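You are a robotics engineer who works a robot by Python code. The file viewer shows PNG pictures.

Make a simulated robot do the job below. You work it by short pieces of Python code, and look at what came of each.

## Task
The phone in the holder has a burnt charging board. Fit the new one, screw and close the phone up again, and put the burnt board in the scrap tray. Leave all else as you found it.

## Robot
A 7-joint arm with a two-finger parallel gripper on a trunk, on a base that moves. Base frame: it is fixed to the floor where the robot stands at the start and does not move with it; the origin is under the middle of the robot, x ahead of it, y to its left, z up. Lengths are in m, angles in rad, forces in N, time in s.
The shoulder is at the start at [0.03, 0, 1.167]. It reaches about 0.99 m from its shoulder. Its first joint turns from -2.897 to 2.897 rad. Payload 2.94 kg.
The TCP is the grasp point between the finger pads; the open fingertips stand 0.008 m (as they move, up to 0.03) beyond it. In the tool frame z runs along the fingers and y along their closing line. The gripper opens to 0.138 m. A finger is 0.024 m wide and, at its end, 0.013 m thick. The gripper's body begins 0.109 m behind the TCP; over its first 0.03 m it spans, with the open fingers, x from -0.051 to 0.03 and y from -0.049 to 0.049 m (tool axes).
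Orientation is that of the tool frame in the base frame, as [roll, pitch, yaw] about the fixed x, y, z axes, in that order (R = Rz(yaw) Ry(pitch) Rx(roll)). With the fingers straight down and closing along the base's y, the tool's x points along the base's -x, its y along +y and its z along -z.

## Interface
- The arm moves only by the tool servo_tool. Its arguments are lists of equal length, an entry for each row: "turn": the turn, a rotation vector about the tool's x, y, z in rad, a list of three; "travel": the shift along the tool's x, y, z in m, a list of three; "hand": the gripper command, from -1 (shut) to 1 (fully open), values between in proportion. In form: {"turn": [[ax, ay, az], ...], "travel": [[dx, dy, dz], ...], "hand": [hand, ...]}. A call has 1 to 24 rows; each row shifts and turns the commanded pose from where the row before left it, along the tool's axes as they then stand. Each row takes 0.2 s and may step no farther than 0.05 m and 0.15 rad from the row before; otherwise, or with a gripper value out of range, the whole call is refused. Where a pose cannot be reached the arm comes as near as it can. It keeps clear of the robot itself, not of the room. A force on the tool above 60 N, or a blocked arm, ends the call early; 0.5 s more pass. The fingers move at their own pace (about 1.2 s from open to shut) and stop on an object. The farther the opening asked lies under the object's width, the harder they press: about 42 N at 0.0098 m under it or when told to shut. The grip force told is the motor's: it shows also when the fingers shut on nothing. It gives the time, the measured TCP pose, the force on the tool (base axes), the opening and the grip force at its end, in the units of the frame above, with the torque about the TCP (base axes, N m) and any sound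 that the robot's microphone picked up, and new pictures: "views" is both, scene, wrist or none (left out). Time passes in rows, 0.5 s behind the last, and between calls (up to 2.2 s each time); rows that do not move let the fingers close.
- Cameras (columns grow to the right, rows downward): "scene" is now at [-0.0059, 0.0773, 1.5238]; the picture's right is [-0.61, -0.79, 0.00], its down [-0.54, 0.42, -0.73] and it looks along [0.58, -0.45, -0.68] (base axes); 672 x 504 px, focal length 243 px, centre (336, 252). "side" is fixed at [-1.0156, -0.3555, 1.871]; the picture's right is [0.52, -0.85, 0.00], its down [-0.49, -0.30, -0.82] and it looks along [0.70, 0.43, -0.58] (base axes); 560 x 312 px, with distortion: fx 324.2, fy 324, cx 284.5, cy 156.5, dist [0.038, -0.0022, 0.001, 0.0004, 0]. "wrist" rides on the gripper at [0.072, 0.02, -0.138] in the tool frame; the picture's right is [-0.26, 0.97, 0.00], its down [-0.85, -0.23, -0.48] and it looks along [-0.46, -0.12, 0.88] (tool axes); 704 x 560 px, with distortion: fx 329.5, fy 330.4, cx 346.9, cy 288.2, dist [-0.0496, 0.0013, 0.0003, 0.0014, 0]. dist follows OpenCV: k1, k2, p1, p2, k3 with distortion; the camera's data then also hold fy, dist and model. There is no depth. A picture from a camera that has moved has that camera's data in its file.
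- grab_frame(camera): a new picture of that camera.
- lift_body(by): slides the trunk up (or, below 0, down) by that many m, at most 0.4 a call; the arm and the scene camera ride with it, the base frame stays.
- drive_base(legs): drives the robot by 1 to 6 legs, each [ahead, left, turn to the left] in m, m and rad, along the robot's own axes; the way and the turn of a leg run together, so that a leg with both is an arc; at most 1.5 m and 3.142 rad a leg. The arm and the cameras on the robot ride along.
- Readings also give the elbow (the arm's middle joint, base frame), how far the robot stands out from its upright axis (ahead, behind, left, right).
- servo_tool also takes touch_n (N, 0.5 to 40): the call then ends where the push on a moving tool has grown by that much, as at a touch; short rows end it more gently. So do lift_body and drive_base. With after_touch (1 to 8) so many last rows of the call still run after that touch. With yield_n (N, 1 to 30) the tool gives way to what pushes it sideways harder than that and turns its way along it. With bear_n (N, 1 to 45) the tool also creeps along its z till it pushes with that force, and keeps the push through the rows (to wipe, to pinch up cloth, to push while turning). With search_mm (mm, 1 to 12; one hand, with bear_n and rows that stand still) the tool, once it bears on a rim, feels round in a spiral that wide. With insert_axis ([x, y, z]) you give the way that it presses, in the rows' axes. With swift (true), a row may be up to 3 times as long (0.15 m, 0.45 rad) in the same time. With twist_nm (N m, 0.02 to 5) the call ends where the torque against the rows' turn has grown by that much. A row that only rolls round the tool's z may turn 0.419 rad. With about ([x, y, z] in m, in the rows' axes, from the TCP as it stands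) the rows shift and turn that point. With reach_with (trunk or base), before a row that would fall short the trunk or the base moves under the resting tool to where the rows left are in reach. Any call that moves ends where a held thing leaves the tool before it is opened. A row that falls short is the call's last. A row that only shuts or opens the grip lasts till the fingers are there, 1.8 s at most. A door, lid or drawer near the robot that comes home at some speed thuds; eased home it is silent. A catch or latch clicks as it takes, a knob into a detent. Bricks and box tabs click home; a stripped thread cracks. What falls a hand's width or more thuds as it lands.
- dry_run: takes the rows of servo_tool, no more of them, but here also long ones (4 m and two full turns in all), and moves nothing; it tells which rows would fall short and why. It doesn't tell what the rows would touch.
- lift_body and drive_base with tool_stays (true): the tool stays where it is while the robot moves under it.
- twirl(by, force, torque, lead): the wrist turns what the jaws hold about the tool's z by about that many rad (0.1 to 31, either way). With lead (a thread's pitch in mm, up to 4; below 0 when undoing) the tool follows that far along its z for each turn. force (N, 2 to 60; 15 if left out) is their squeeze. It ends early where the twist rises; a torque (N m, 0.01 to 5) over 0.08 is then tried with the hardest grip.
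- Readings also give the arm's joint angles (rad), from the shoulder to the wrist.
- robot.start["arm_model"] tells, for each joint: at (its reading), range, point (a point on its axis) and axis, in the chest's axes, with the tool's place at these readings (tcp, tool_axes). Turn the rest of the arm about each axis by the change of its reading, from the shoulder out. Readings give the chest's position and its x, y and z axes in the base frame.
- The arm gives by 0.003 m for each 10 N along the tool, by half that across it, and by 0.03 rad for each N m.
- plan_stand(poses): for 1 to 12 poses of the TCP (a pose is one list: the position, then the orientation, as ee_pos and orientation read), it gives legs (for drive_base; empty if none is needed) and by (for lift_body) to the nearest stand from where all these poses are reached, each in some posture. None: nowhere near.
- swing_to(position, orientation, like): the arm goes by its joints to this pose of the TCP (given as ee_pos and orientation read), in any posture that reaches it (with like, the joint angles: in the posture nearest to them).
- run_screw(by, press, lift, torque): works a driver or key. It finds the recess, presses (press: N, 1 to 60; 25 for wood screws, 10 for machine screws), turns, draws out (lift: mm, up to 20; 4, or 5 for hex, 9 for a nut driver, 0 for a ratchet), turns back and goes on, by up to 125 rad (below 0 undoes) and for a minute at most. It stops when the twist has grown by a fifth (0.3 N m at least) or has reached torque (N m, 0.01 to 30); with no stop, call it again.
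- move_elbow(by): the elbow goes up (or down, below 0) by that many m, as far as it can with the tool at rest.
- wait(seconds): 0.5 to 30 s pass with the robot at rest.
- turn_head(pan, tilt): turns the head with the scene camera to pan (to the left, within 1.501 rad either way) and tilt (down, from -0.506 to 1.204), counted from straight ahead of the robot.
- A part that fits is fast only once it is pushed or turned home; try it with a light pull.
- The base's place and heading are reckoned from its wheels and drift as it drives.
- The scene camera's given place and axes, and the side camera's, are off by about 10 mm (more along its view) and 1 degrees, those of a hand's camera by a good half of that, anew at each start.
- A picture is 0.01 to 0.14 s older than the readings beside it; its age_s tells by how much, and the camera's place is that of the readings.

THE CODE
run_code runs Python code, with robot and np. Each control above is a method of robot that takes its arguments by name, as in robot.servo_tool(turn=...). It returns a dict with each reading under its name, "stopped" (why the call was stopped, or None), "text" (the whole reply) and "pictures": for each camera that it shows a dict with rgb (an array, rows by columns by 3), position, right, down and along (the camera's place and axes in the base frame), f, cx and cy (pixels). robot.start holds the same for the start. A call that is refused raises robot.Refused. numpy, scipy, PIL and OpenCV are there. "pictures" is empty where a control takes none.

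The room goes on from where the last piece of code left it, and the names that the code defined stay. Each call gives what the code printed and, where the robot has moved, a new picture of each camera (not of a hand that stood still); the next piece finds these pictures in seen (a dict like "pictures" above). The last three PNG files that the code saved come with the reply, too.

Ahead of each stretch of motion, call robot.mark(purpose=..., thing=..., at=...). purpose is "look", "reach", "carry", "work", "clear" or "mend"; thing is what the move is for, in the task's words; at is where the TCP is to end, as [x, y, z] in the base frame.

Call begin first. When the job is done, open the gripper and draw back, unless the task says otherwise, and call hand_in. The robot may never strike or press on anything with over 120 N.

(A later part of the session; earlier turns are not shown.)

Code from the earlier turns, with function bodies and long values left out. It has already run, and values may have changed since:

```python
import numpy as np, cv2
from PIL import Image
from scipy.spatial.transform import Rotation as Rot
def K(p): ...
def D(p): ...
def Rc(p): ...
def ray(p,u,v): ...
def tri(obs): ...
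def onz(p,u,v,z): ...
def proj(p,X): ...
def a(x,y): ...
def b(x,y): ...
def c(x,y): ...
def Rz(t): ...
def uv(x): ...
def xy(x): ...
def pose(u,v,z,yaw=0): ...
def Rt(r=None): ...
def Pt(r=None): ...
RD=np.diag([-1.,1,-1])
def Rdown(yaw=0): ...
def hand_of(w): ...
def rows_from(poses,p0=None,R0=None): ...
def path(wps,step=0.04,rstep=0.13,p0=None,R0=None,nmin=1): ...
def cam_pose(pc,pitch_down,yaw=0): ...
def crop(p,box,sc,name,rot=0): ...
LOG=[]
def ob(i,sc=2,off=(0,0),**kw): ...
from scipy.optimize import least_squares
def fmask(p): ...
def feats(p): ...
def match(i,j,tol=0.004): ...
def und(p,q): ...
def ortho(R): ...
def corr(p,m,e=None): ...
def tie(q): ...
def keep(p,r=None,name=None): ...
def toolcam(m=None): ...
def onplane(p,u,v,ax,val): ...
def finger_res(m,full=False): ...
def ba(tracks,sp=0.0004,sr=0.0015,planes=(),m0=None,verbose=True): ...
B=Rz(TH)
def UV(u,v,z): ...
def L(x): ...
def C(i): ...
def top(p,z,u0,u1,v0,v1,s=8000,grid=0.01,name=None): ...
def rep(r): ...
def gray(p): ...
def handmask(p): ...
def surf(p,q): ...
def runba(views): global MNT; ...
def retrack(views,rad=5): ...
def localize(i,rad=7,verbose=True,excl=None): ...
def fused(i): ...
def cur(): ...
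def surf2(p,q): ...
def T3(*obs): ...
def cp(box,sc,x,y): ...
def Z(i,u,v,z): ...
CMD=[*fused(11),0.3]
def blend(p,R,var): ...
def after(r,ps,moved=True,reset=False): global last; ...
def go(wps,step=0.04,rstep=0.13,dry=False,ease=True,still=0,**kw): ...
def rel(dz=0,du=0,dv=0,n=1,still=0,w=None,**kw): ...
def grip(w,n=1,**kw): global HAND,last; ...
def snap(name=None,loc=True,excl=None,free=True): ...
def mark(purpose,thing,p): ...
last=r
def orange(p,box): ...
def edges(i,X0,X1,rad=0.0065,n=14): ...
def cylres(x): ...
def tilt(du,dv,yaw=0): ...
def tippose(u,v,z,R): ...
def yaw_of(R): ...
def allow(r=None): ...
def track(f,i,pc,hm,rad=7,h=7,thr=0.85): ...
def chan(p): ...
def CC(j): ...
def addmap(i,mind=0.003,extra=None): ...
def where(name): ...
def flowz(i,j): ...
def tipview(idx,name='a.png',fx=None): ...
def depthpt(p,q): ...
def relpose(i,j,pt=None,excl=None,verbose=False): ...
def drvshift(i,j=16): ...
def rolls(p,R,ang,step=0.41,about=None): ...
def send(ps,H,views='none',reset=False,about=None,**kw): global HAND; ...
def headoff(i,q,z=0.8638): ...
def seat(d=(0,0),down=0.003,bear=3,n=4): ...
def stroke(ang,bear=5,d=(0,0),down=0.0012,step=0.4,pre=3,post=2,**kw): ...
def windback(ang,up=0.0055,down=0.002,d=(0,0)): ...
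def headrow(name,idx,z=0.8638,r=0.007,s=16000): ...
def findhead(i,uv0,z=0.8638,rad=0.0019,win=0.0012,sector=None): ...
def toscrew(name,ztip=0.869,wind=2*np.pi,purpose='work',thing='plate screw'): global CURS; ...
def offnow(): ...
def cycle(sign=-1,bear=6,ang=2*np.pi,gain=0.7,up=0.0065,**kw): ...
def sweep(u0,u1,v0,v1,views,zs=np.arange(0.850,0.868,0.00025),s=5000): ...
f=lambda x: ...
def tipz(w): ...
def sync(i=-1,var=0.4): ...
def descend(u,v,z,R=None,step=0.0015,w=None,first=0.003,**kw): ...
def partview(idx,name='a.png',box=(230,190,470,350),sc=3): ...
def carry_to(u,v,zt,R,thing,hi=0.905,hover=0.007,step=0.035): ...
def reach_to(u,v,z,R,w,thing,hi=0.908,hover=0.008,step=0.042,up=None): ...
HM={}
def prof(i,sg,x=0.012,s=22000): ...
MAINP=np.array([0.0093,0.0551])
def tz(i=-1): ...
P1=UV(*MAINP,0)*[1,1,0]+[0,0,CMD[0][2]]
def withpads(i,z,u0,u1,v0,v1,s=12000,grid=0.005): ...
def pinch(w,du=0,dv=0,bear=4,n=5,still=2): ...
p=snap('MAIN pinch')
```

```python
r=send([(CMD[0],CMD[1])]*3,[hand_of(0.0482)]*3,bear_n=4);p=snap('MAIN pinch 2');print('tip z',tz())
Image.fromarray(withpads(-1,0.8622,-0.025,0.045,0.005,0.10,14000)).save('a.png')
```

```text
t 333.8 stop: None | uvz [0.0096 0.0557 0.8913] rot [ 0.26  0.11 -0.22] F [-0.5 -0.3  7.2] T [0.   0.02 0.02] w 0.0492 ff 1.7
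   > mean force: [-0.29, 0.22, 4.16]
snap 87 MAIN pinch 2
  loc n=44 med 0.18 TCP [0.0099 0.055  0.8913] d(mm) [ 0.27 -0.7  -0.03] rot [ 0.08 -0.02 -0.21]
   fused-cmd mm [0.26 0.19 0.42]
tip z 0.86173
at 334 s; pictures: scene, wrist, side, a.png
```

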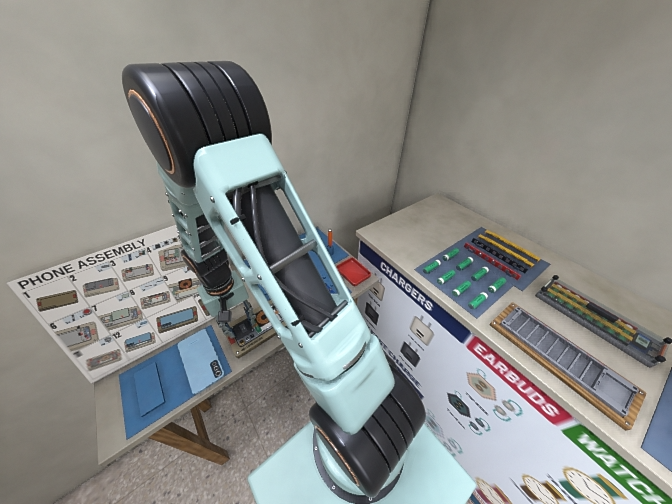

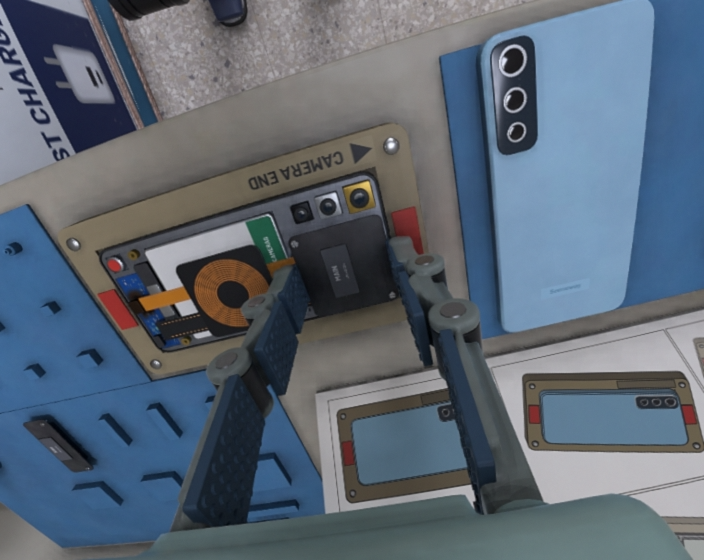

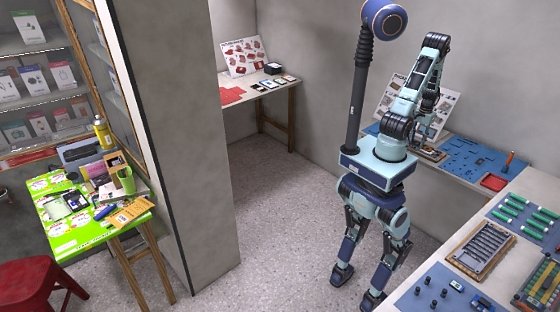

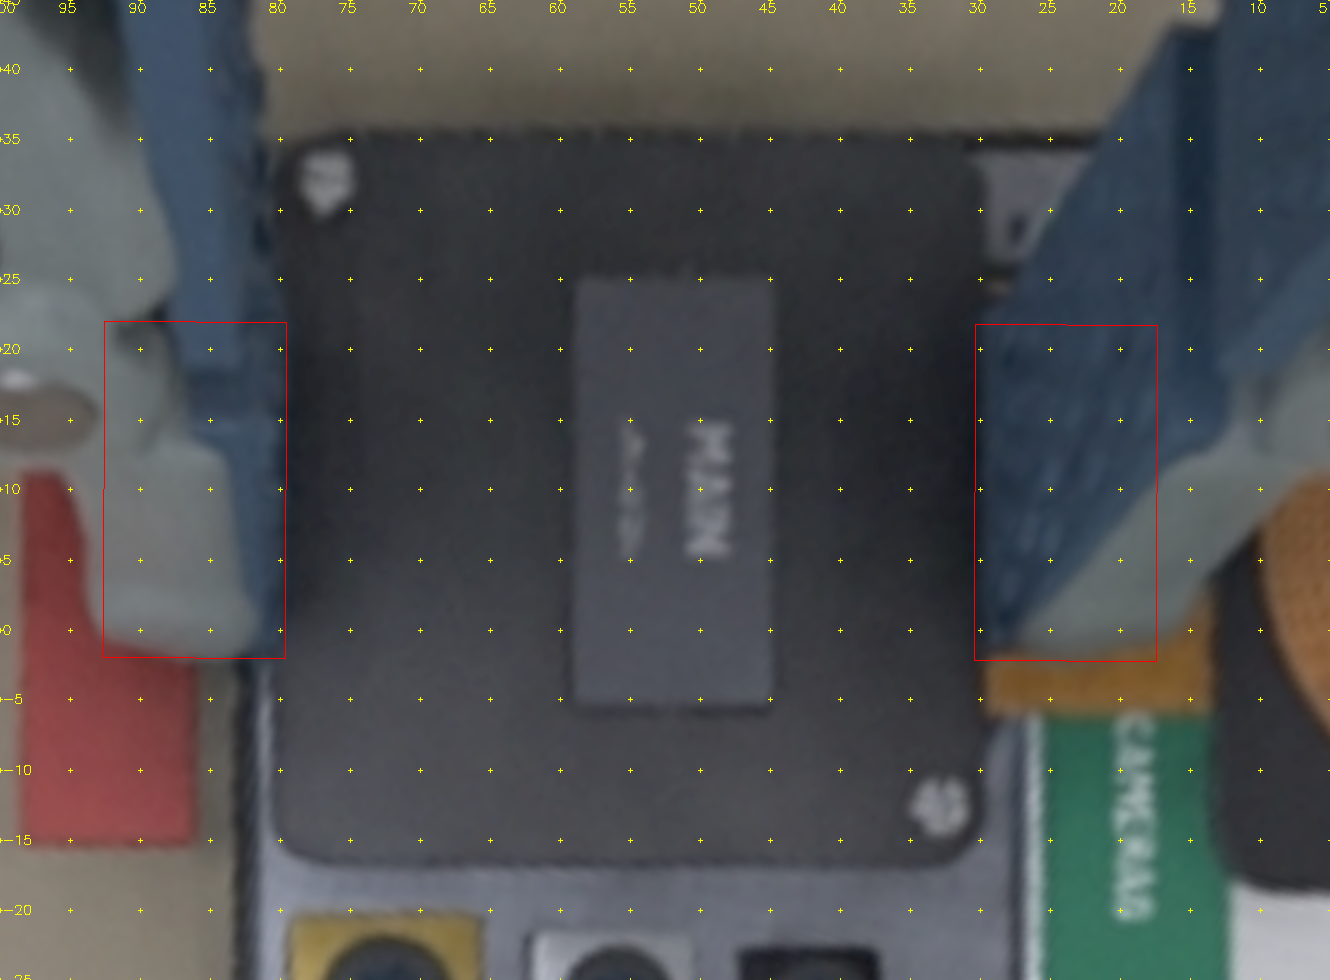

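```python
for i in(4,7,8,10,11): pass
def edgefit(axis,pos,lo,hi,sign,views,z0=0.862,win=0.0025,name=''):
    """outline of a part's edge: axis 0 => edge at u=pos running in v from lo to hi; sign=+1 if the outside is at larger coordinate"""
    rows=[];s_=10000
    for i in views:
        c=CC(i);box=(pos-win,pos+win,lo,hi) if axis==0 else (lo,hi,pos-win,pos+win)
        q=proj(c,[UV(u,v,z0) for u in box[:2] for v in box[2:]]).round().astype(int)
        if i not in HM or HM[i] is None: HM[i]=handmask(LOG[i])
        if not all(3<=a<700 and 3<=b_<556 and not HM[i][b_,a] and not(15<i<69 and 325<a<368 and 230<b_<400) for a,b_ in q): continue
        im=top(c,z0,*box,s_,0).astype('f4');pr=im.mean(1 if axis==0 else 0);g=np.linalg.norm(np.gradient(pr,axis=0),axis=1)
        k=g.argmax();w=np.clip(g-0.5*g[k],0,None);w[:max(k-8,0)]=0;w[k+9:]=0;x=pos+win-((w@np.arange(len(g)))/w.sum()+.5)/s_
        cl=L(c['position']);ob_=(x-cl[axis])/(cl[2]-z0);rows.append((ob_*sign,(x-pos)*sign*1000,i))
    rows=np.array(sorted(rows));f=lambda p_:np.where(rows[:,0]>0,p_[0]+rows[:,0]*p_[1],p_[0]+rows[:,0]*p_[2])-rows[:,1]
    so=least_squares(lambda p_:np.r_[f(p_),0.02*p_[1:]],[0,0,0],loss='cauchy',f_scale=0.15)
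    print(name,'edge %.4f top %.4f bottom %.4f'%(pos+sign*so.x[0]/1000,z0+so.x[1]/1000,z0+so.x[2]/1000),'obl %.2f..%.2f n=%d sd %.2f'%(rows[0,0],rows[-1,0],len(rows),np.std(so.fun[:-2])));return rows
VA=[8,10,11,17,19,20,23,24,25,37,39,49,58,70,71,77,78,79,82,85]
edgefit(0,-0.0166,0.045,0.07,-1,VA,name='MAIN -u')
edgefit(1,0.0295,-0.0045,0.002,-1,VA,name='MAIN -v on orange')
edgefit(0,-0.0187,-0.03,0.005,-1,VA,name='coil -u')
edgefit(1,0.013,-0.0045,0.002,1,VA,name='coil +v on orange')
edgefit(1,-0.038,-0.013,-0.008,-1,VA,name='coil -v on batt')
edgefit(0,-0.0056,-0.048,-0.041,-1,VA,name='orange -u')
edgefit(0,0.0034,-0.048,-0.041,1,VA,name='orange +u')
edgefit(0,0.0128,-0.048,-0.041,-1,VA,win=0.0012,name='black -u')
edgefit(1,0.0115,-0.028,-0.021,-1,VA,name='batt green')
edgefit(1,-0.0535,-0.0045,0.002,1,VA[:15],name='SUB +v on orange')
crop(LOG[85],(10,405,110,485),12,'a.png')
```

```text
MAIN -u edge -0.0168 top 0.8624 bottom 0.8613 obl -0.37..0.36 n=9 sd 0.19
MAIN -v on orange edge 0.0295 top 0.8622 bottom 0.8614 obl -0.48..1.20 n=13 sd 0.08
coil -u edge -0.0191 top 0.8618 bottom 0.8624 obl -0.28..0.55 n=16 sd 0.03
coil +v on orange edge 0.0134 top 0.8621 bottom 0.8617 obl -1.30..0.91 n=15 sd 0.03
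coil -v on batt edge -0.0384 top 0.8618 bottom 0.8615 obl -0.66..0.98 n=16 sd 0.06
orange -u edge -0.0057 top 0.8614 bottom 0.8612 obl -0.36..0.49 n=15 sd 0.03
orange +u edge 0.0031 top 0.8616 bottom 0.8610 obl -0.45..0.41 n=14 sd 0.05
black -u edge 0.0127 top 0.8612 bottom 0.8614 obl -0.57..0.41 n=13 sd 0.04
batt green edge 0.0115 top 0.8609 bottom 0.8609 obl -0.89..1.31 n=14 sd 0.05
SUB +v on orange edge -0.0536 top 0.8620 bottom 0.8613 obl -0.47..0.59 n=11 sd 0.12
at 334 s; pictures: a.png
```

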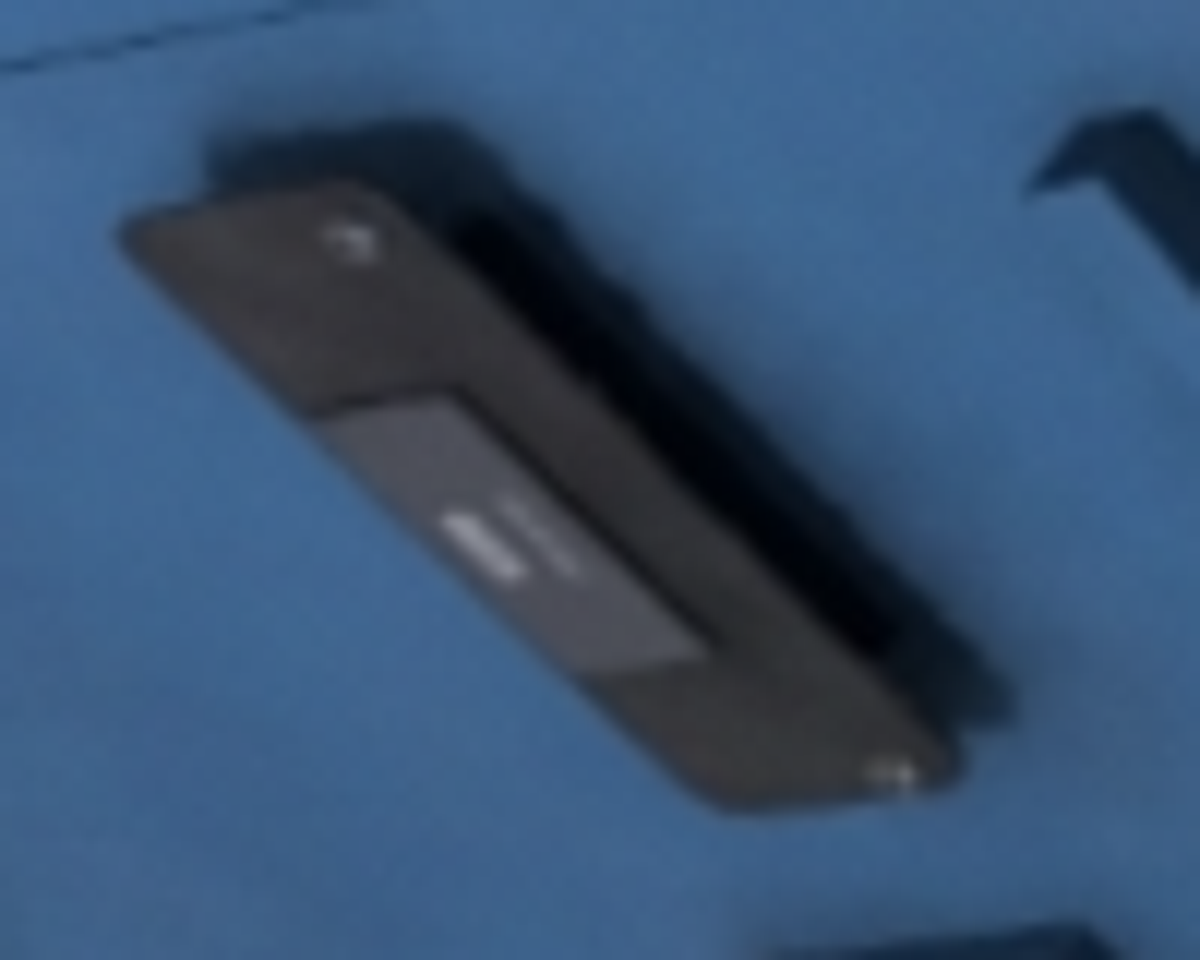

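```python
import inspect
c=snap('state')
Image.fromarray(LOG[-1]['rgb']).resize((1408,1120),Image.BICUBIC).save('a.png')
print([ (i,LOG[i].get('name')) for i in range(len(LOG))])
```

```text
snap 88 state
  loc n=44 med 0.19 TCP [0.0099 0.055  0.8913] d(mm) [ 0.27 -0.7  -0.02] rot [ 0.08 -0.02 -0.21]
   fused-cmd mm [0.26 0.19 0.42]
[(0, 'poster'), (1, 'over1'), (2, 'over2'), (3, 'pre cover'), (4, 'cover open'), (5, 'cover gripped'), (6, 'cover pulled'), (7, 'cover over rest'), (8, 'cover on rest'), (9, 'cover released'), (10, 'open phone'), (11, 'mat'), (12, 'over driver'), (13, 'over driver 2'), (14, 'around driver'), (15, 'driver gripped'), (16, 'driver lifted'), (17, 'tip over sub_far'), (18, 'aim sub_far'), (19, 'after undo 1'), (20, 'aim'), (21, 'touch'), (22, 'slid'), (23, 'turned'), (24, 'turned2'), (25, 'stroke1 end'), (26, 'wound back'), (27, 'stroke2 end'), (28, 'wound back'), (29, 'stroke end'), (30, 'wound back'), (31, 'stroke end'), (32, 'lifted'), (33, 'wound back'), (34, 'stroke end'), (35, 'wound back'), (36, 'stroke end'), (37, 'over sub_near'), (38, 'seated'), (39, 'catch'), (40, 'stroke end'), (41, 'wound back'), (42, 'stroke end'), (43, 'wound back'), (44, 'stroke end'), (45, 'wound back'), (46, 'stroke end'), (47, 'wound back'), (48, 'stroke end'), (49, 'over main_near'), (50, 'seated'), (51, 'stroke end'), (52, 'wound back'), (53, 'stroke end'), (54, 'wound back'), (55, 'stroke end'), (56, 'wound back'), (57, 'stroke end'), (58, 'over main_far'), (59, 'seated'), (60, 'stroke end'), (61, 'wound back'), (62, 'stroke end'), (63, 'wound back'), (64, 'stroke end'), (65, 'wound back'), (66, 'stroke end'), (67, 'over cup'), (68, 'in cup'), (69, 'driver released'), (70, 'over SUB'), (71, 'touch holder'), (72, 'SUB gripped'), (73, 'SUB lifted'), (74, 'SUB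 over rest'), (75, 'SUB on rest'), (76, 'SUB released'), (77, 'over MAIN'), (78, 'MAIN touch'), (79, 'MAIN touch 2'), (80, 'MAIN bear'), (81, 'MAIN gripped'), (82, 'over MAIN 2'), (83, 'MAIN touch 3'), (84, 'MAIN gripped'), (85, 'MAIN bear'), (86, 'MAIN pinch'), (87, 'MAIN pinch 2'), (88, 'state')]
at 334 s; pictures: a.png
```

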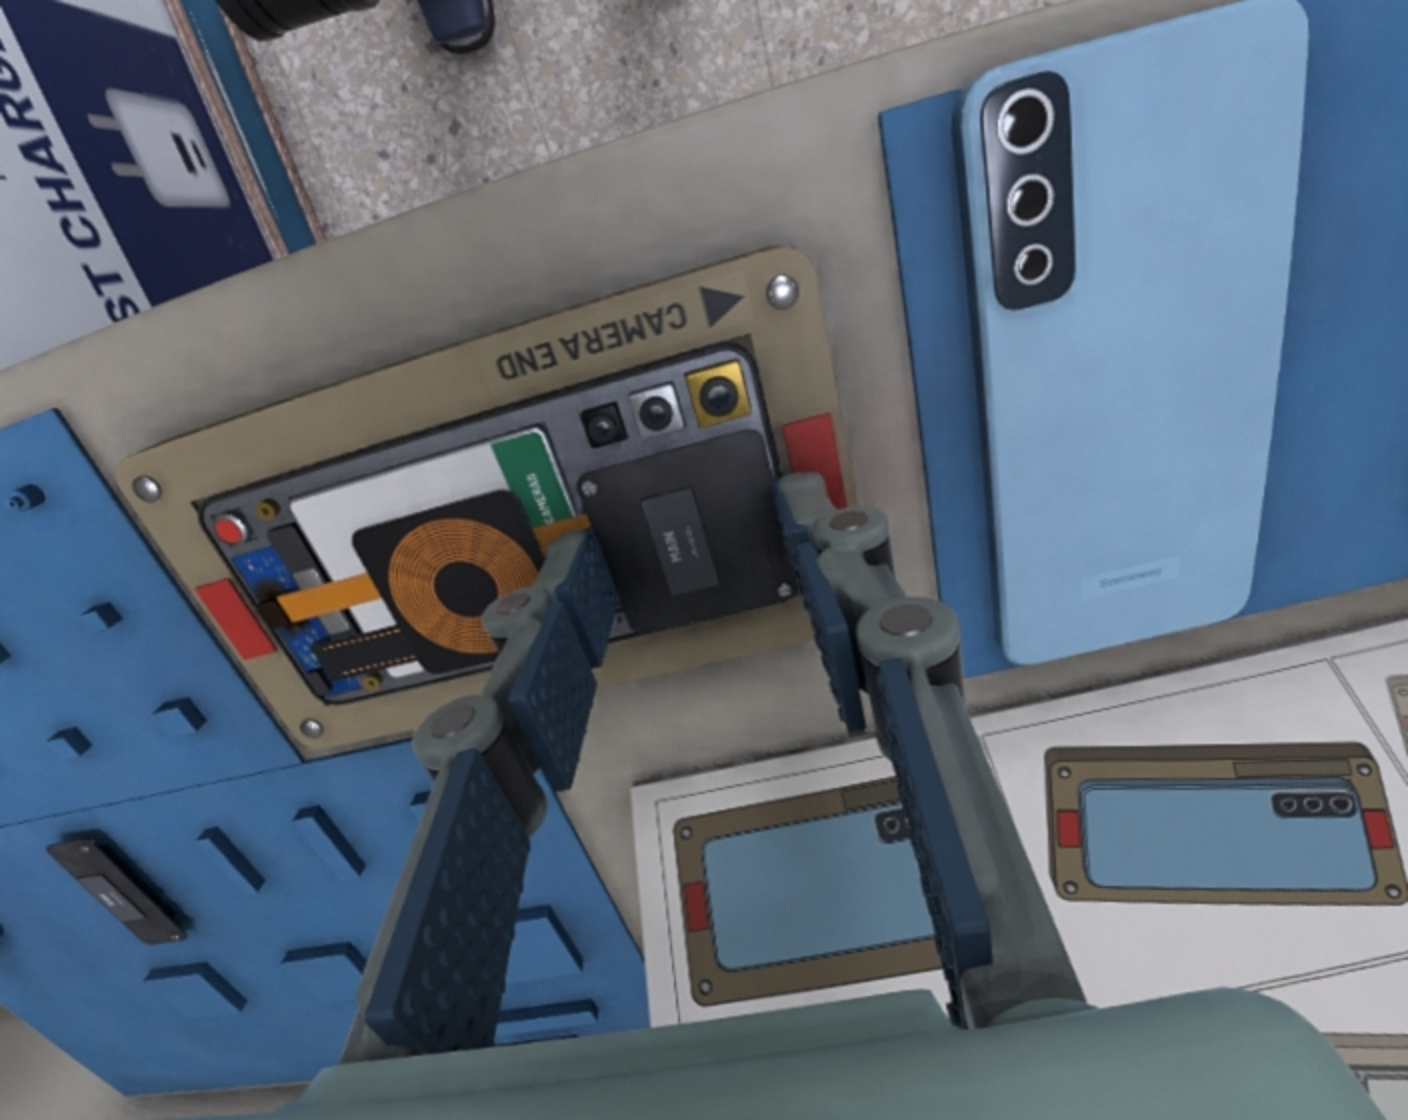

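```python
im=top(C(82),0.862,-0.045,0.045,-0.09,0.09,8000,0.01);Image.fromarray((255*(im/255.)**0.7).astype('u1')).save('a.png')
im=top(C(77),0.862,-0.045,0.045,0.0,0.09,12000,0.01);Image.fromarray((255*(im/255.)**0.6).astype('u1')).save('b.png')
Image.fromarray(LOG[0]['rgb']).resize((LOG[0]['rgb'].shape[1]*2,LOG[0]['rgb'].shape[0]*2),Image.BICUBIC).save('c.png')
```

```text
at 334 s; pictures: a.png, b.png, c.png
```

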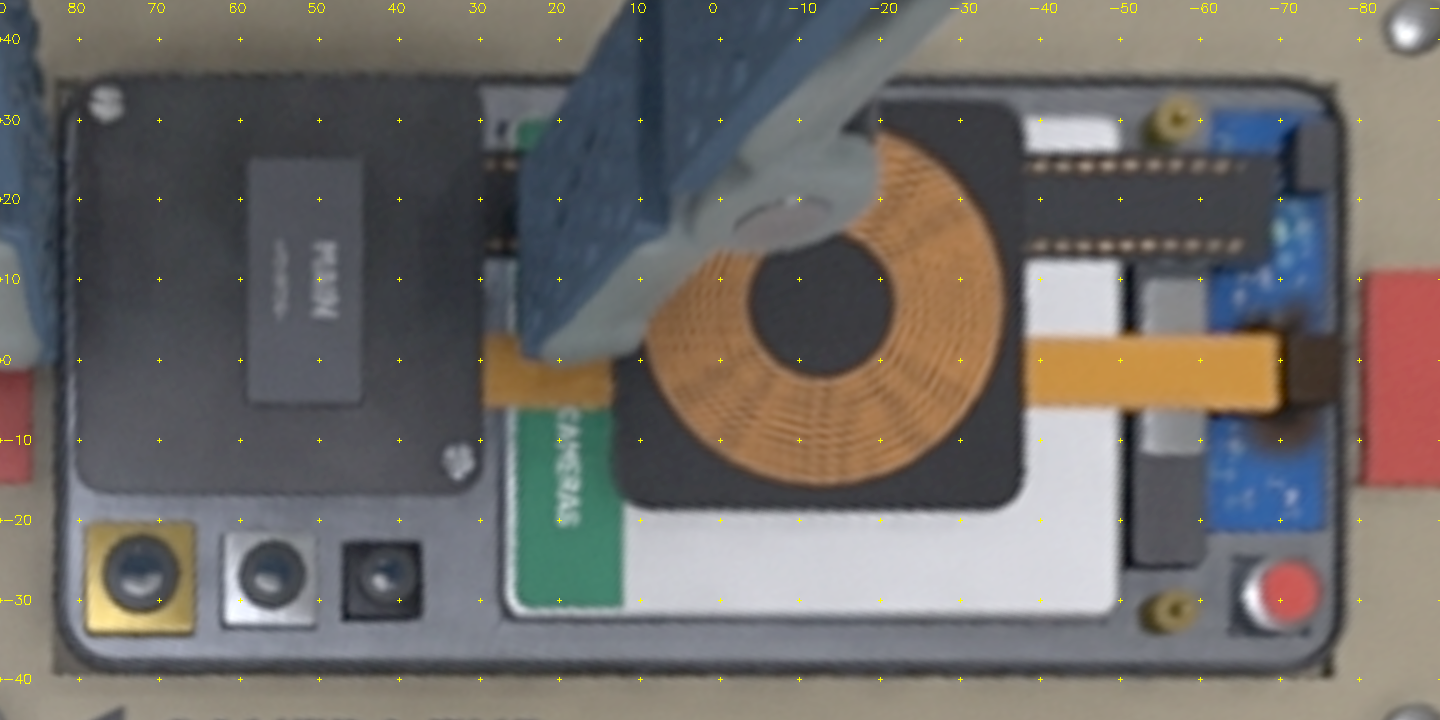

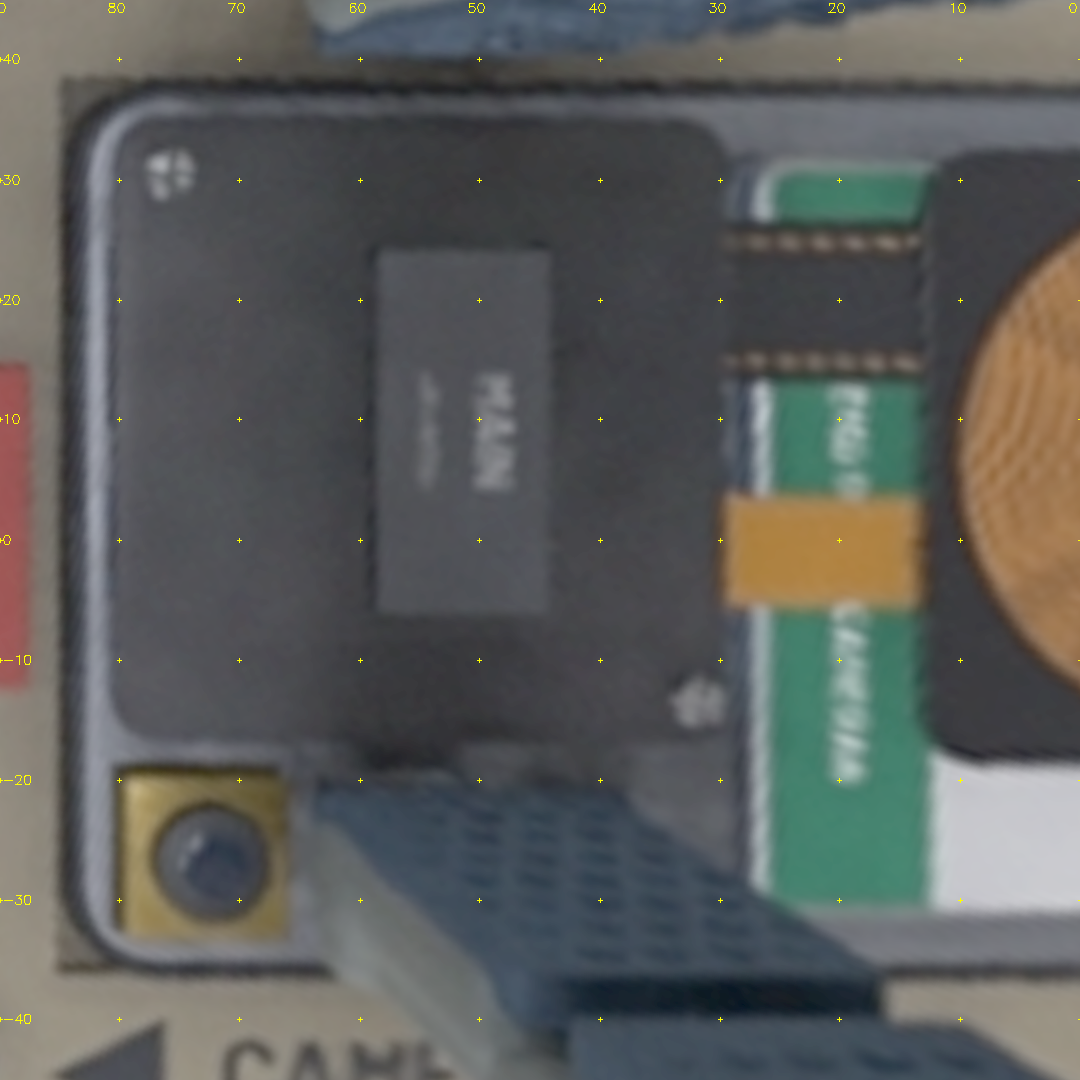

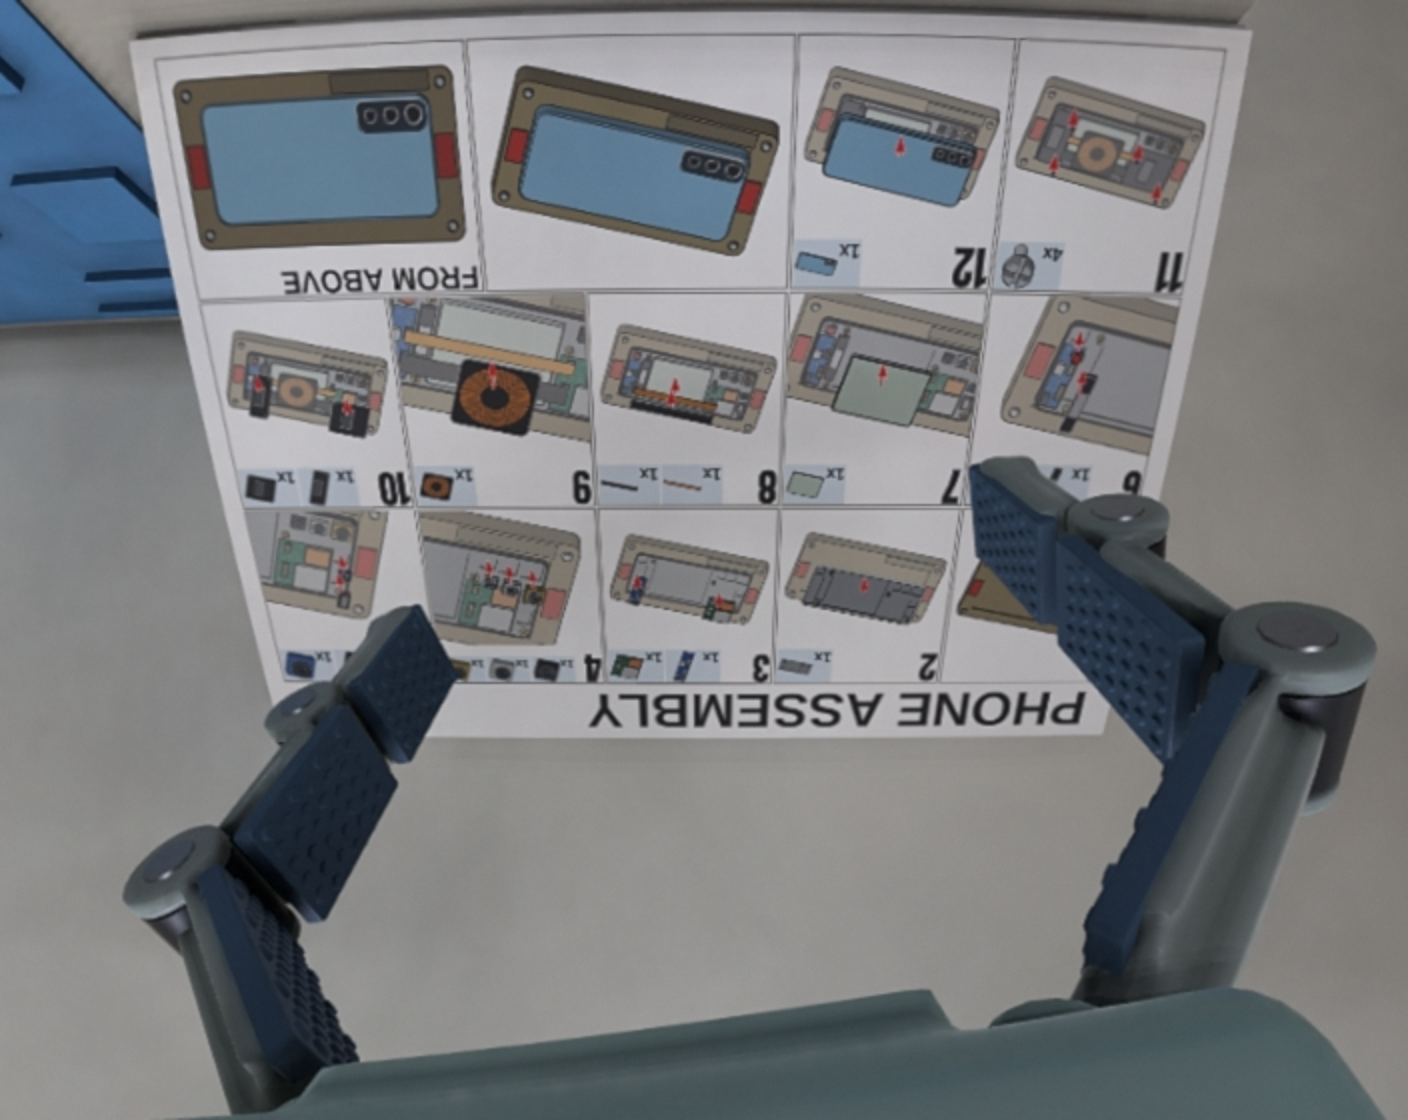

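```python
def zc(i,box,sc,g=0.6):
    a=LOG[i]['rgb'][box[1]:box[3],box[0]:box[2]];a=(255*(a/255.)**g).astype('u1');return cv2.resize(a,None,fx=sc,fy=sc,interpolation=cv2.INTER_CUBIC)
Image.fromarray(np.hstack([zc(0,(160,290,240,390),9),zc(0,(475,215,555,315),9)])).save('a.png')
Image.fromarray(np.hstack([zc(88,(245,250,325,350),9),zc(88,(375,225,455,325),9)])).save('b.png')
print([(i,round(LOG[i]['w'],4)) for i in range(len(LOG))])
print(LOG[88].keys())
```

```text
[(0, 0.138), (1, 0.138), (2, 0.1199), (3, 0.0998), (4, 0.0882), (5, 0.0799), (6, 0.0799), (7, 0.0799), (8, 0.0799), (9, 0.0923), (10, 0.0597), (11, 0.0497), (12, 0.0405), (13, 0.0405), (14, 0.0334), (15, 0.0163), (16, 0.0163), (17, 0.0163), (18, 0.0163), (19, 0.0163), (20, 0.0163), (21, 0.0163), (22, 0.0163), (23, 0.0163), (24, 0.0163), (25, 0.0163), (26, 0.0163), (27, 0.0163), (28, 0.0163), (29, 0.0163), (30, 0.0163), (31, 0.0163), (32, 0.0163), (33, 0.0163), (34, 0.0163), (35, 0.0163), (36, 0.0163), (37, 0.0163), (38, 0.0163), (39, 0.0163), (40, 0.0163), (41, 0.0163), (42, 0.0163), (43, 0.0163), (44, 0.0163), (45, 0.0163), (46, 0.0163), (47, 0.0163), (48, 0.0163), (49, 0.0163), (50, 0.0163), (51, 0.0163), (52, 0.0163), (53, 0.0163), (54, 0.0163), (55, 0.0163), (56, 0.0163), (57, 0.0163), (58, 0.0163), (59, 0.0163), (60, 0.0163), (61, 0.0163), (62, 0.0163), (63, 0.0163), (64, 0.0163), (65, 0.0163), (66, 0.0163), (67, 0.0163), (68, 0.0163), (69, 0.0397), (70, 0.0807), (71, 0.0807), (72, 0.0707), (73, 0.0707), (74, 0.0707), (75, 0.0707), (76, 0.0776), (77, 0.0575), (78, 0.0575), (79, 0.0575), (80, 0.0571), (81, 0.0455), (82, 0.0555), (83, 0.0555), (84, 0.0462), (85, 0.0557), (86, 0.0512), (87, 0.0492), (88, 0.0492)]
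dict_keys(['position', 'right', 'down', 'along', 'f', 'cx', 'cy', 'fy', 'dist', 'model', 'age_s', 'rgb', 'Rt', 'Pt', 'w', 'name', 'raw', 'ch'])
at 334 s; pictures: a.png, b.png
```

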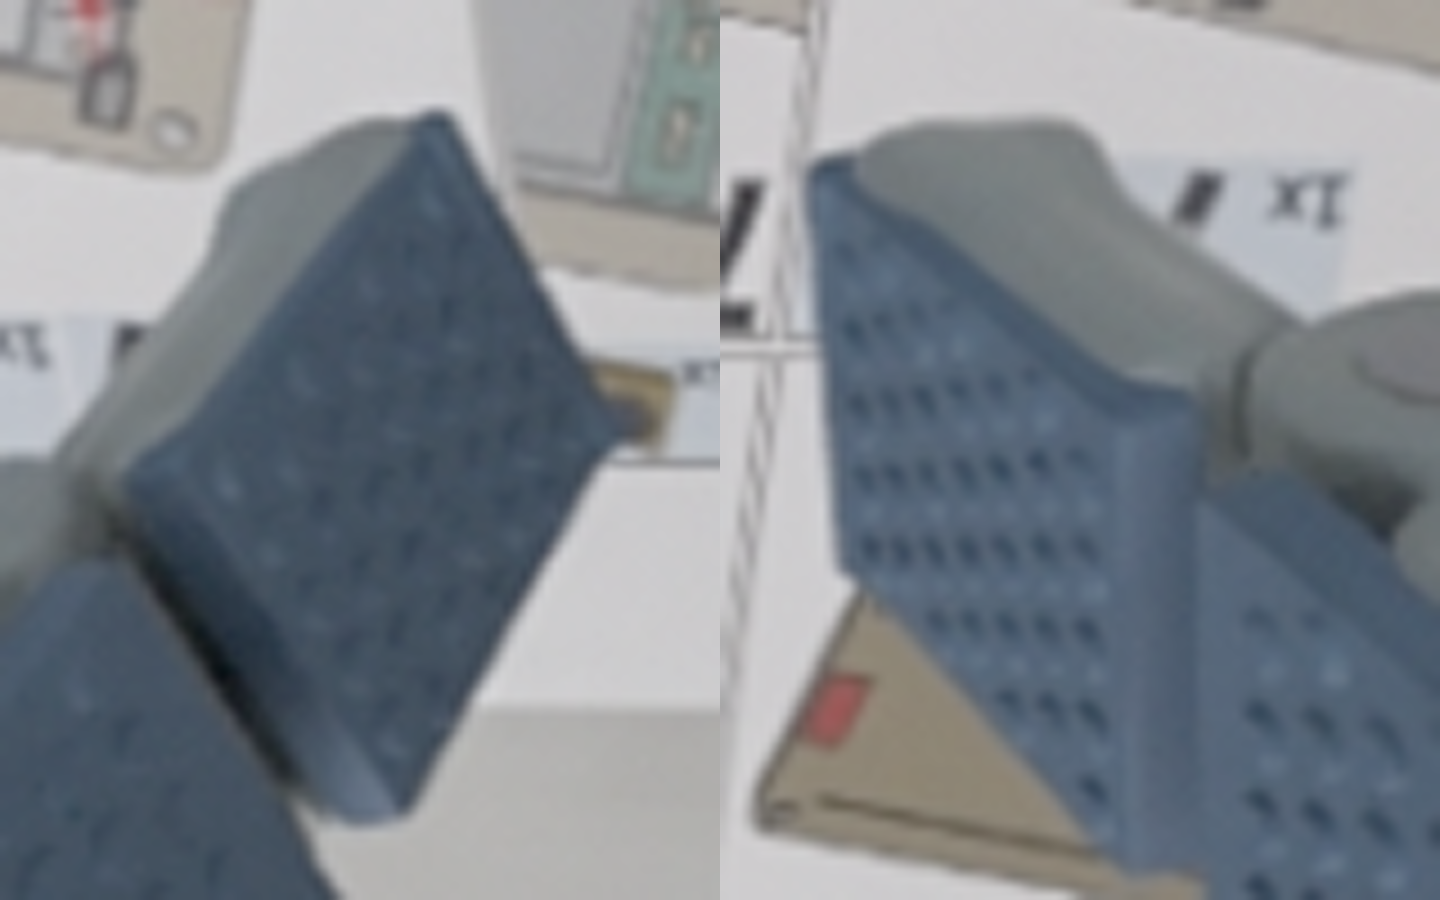

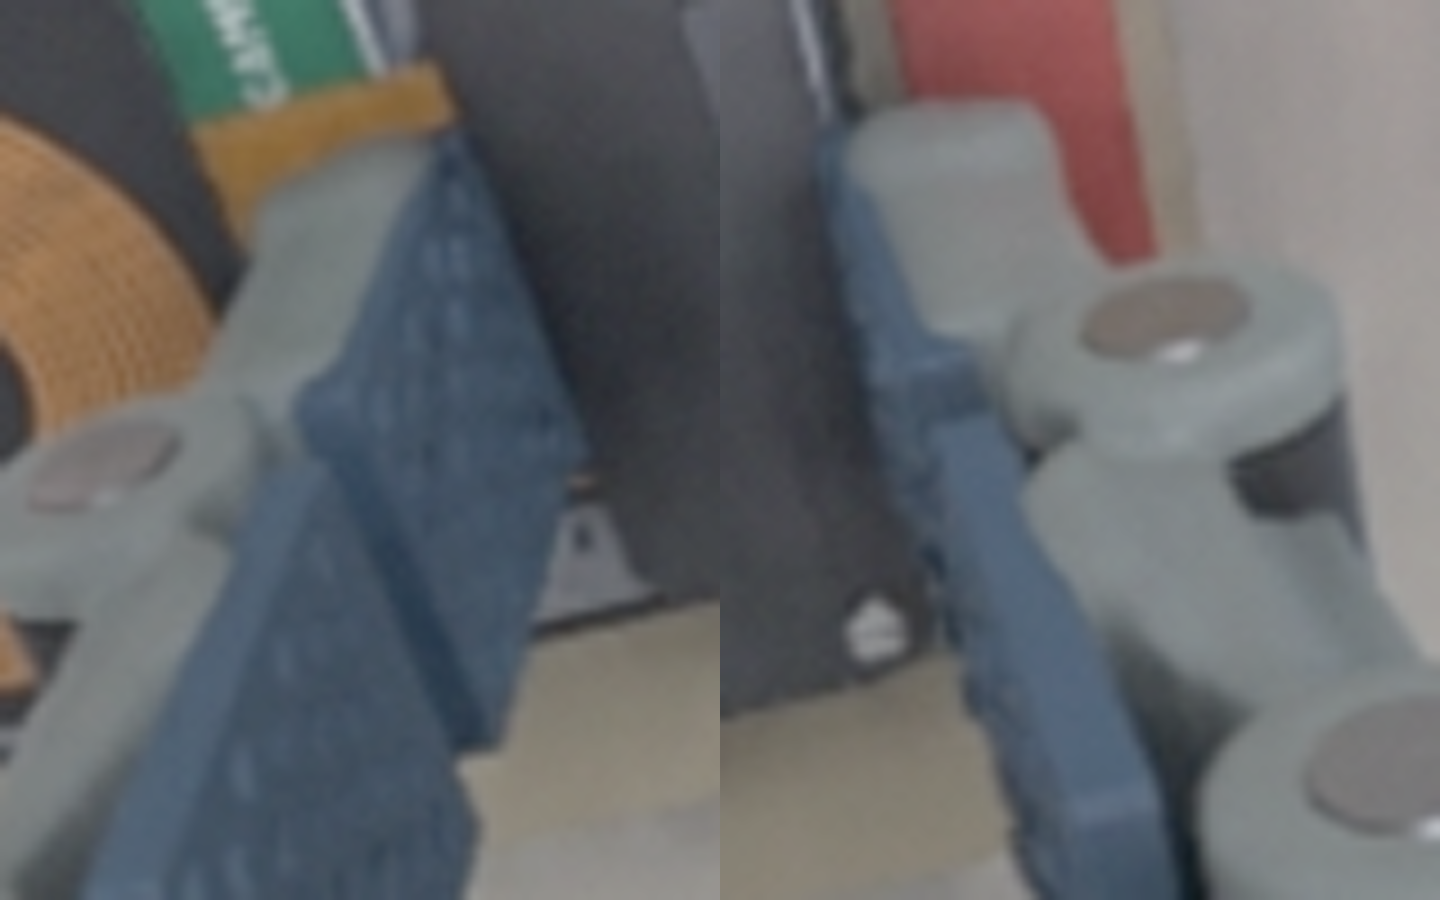

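```python
for i in range(70,89):
    Pf,Rf=fused(i);print(i,LOG[i]['name'],round(LOG[i]['w'],4),L(Pf).round(5),'tip',round(L(Pf)[2]-tipz(LOG[i]['w']),5), 'up',uv(-Rf[:,2]).round(4))
for i in (83,84,86,87,88): print(i,relpose(85,i,pt=np.zeros(3)))
ims=[]
for i in (10,17,37,49,58):
    im=top(C(i),0.8622,-0.042,0.042,-0.085,-0.048,8000,0.005);ims.append((255*(im/255.)**0.6).astype('u1'))
Image.fromarray(np.hstack(ims)).save('a.png')
```

```text
70 over SUB 0.0807 [ 0.0004 -0.0647  0.8971] tip 0.87043 up [0.0027 0.0048 1.    ]
71 touch holder 0.0807 [-0.0002 -0.0674  0.8829] tip 0.85616 up [0.0008 0.0038 1.    ]
72 SUB gripped 0.0707 [-0.0004 -0.0669  0.8873] tip 0.85926 up [-0.0011  0.0032  1.    ]
73 SUB lifted 0.0707 [-0.0001 -0.0671  0.8957] tip 0.86768 up [0.0002 0.0043 1.    ]
74 SUB over rest 0.0707 [ 0.1124 -0.2458  0.8803] tip 0.85227 up [-0.003  -0.0045  1.    ]
75 SUB on rest 0.0707 [ 0.1132 -0.244   0.8757] tip 0.84768 up [-0.003  -0.0037  1.    ]
76 SUB released 0.0776 [ 0.113  -0.2439  0.8757] tip 0.84849 up [-0.0032 -0.0038  1.    ]
77 over MAIN 0.0575 [0.0115 0.0561 0.9004] tip 0.87123 up [ 0.002  -0.0007  1.    ]
78 MAIN touch 0.0575 [0.0089 0.0503 0.8919] tip 0.86269 up [ 0.003  -0.0026  1.    ]
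79 MAIN touch 2 0.0575 [0.0087 0.0375 0.8916] tip 0.86237 up [-0.005   0.0024  1.    ]
80 MAIN bear 0.0571 [0.0087 0.0359 0.8915] tip 0.86228 up [-0.003   0.0019  1.    ]
81 MAIN gripped 0.0455 [0.0087 0.038  0.8929] tip 0.86332 up [-0.0033  0.003   1.    ]
82 over MAIN 2 0.0555 [0.0093 0.0551 0.8959] tip 0.86658 up [0.0004 0.0044 1.    ]
83 MAIN touch 3 0.0555 [0.0086 0.0563 0.8907] tip 0.86135 up [-0.0047 -0.0022  1.    ]
84 MAIN gripped 0.0462 [0.0084 0.0558 0.8918] tip 0.86221 up [-0.004 -0.     1.   ]
85 MAIN bear 0.0557 [0.0097 0.0559 0.8904] tip 0.86114 up [ 0.0021 -0.0019  1.    ]
86 MAIN pinch 0.0512 [0.0098 0.0546 0.891 ] tip 0.86147 up [ 0.0013 -0.0026  1.    ]
87 MAIN pinch 2 0.0492 [0.0099 0.055  0.8913] tip 0.86173 up [-0.0004 -0.0014  1.    ]
88 state 0.0492 [0.0099 0.055  0.8913] tip 0.86173 up [-0.0003 -0.0014  1.    ]
83 [-1.05  0.45  0.19]
84 [-1.27 -0.12  1.41]
86 [ 0.14 -1.24  0.43]
87 [ 0.19 -0.9   0.74]
88 [ 0.19 -0.9   0.74]
at 334 s; pictures: a.png
```

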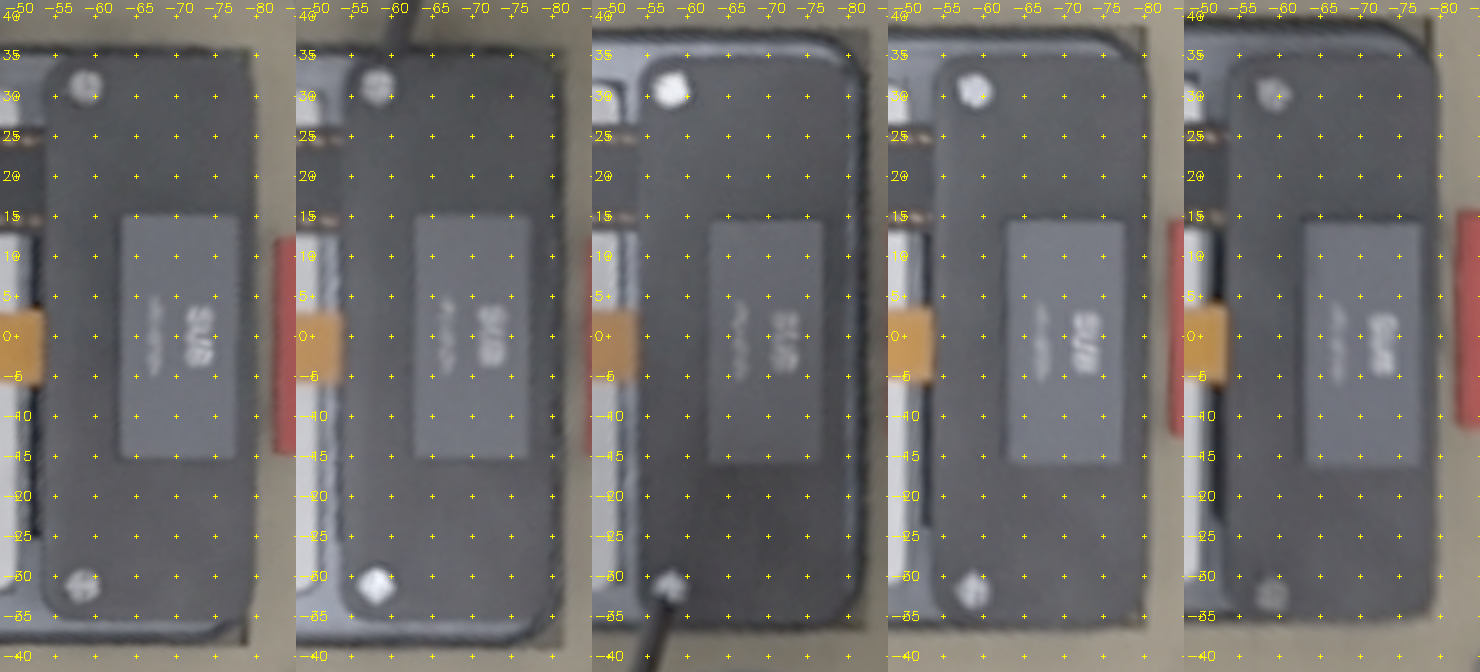

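```python
def lean(th,al=0.,yaw=0.):
    """lean about the closing axis by th (camera side down), +y finger lower by al"""
    return B@Rz(yaw)@Rot.from_rotvec([-al,0,0]).as_matrix()@Rot.from_rotvec([0,-th,0]).as_matrix()@RD
def KC(w,sg=0,sx=1): return np.array([0.012*sx,sg*w/2,tipz(w)])
def corners(i=-1,sx=1):
    Pf,Rf=fused(i);w=LOG[i]['w'];return [L(Pf+Rf@KC(w,sg,sx)).round(5) for sg in(-1,1)]
RL=lean(np.radians(40),0.05)
print(uv(RL[:,0]),uv(RL[:,1]),uv(RL[:,2]))
Xh=UV(0.0072,0.0548,0.8609-0.0014+0.005);Ph=Xh-RL@KC(0.056);print(L(Ph))
sync()
a0=L(CMD[0]);K0=CMD[0]+CMD[1]@KC(0.056)
rv=Rot.from_matrix(RL@CMD[1].T).as_rotvec();W=[(UV(a0[0],a0[1],a0[2]+0.005),CMD[1],hand_of(0.056))]
for t in (0.17,0.34,0.51,0.68,0.85,0.96):
    Rm=Rot.from_rotvec(rv*t).as_matrix()@CMD[1];X=K0+(Xh-K0)*t;X[2]=Xh[2]+0.004*(1-t**3);W.append((X-Rm@KC(0.056),Rm))
W.append((Ph,RL))
go(W,dry=True,ease=False)
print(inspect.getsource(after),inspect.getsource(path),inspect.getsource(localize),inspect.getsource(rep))
```

```text
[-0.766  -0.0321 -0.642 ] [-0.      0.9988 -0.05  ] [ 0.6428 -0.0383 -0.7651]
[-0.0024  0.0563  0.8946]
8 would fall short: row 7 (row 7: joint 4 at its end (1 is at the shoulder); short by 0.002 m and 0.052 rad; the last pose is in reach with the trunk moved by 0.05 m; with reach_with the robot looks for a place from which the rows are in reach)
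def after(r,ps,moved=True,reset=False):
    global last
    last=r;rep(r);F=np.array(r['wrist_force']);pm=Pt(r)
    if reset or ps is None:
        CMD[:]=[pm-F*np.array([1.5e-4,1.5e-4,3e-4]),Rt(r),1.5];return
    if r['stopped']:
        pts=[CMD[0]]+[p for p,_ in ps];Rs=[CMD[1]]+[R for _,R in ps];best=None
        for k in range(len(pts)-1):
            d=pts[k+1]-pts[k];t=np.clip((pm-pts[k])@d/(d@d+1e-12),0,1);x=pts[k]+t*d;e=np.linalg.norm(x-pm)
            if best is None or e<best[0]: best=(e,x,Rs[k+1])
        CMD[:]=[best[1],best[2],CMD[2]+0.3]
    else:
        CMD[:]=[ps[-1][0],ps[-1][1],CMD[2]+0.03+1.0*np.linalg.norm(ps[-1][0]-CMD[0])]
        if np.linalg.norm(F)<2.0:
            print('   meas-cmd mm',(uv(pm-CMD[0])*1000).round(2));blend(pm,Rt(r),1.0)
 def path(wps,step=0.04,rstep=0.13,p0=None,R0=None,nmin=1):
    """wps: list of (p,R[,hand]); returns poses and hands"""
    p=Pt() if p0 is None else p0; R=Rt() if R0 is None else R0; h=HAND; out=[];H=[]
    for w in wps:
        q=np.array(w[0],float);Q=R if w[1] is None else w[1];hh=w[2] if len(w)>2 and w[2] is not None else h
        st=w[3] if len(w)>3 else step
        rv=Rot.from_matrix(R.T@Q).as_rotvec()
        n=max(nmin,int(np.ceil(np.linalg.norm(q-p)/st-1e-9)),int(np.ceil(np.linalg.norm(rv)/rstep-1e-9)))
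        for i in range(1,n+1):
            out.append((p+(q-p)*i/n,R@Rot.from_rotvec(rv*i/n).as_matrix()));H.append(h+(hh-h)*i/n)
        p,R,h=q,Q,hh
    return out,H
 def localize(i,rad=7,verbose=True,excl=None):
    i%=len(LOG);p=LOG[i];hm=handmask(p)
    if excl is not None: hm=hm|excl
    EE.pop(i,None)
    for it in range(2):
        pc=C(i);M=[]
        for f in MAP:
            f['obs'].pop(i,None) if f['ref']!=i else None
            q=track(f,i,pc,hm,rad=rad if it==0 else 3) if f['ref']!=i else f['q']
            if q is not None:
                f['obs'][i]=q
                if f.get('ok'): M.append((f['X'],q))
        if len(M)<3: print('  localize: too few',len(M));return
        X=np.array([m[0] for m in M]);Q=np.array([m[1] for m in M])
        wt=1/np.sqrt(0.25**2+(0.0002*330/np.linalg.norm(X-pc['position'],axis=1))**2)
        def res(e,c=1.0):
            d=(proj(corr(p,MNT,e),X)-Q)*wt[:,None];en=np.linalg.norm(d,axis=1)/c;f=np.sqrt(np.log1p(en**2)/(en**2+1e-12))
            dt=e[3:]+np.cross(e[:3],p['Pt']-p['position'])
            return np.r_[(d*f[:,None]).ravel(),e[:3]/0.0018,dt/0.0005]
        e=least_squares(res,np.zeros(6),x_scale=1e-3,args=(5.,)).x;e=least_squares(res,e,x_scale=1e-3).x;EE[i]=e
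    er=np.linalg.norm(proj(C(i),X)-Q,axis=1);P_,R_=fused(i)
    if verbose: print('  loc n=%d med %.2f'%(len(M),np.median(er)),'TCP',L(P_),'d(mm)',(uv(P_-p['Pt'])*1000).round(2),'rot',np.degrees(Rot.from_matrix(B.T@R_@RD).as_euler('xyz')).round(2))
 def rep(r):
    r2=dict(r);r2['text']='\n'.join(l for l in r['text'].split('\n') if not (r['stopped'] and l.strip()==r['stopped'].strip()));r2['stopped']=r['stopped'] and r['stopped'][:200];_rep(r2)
at 334 s; pictures: scene, wrist, side
```

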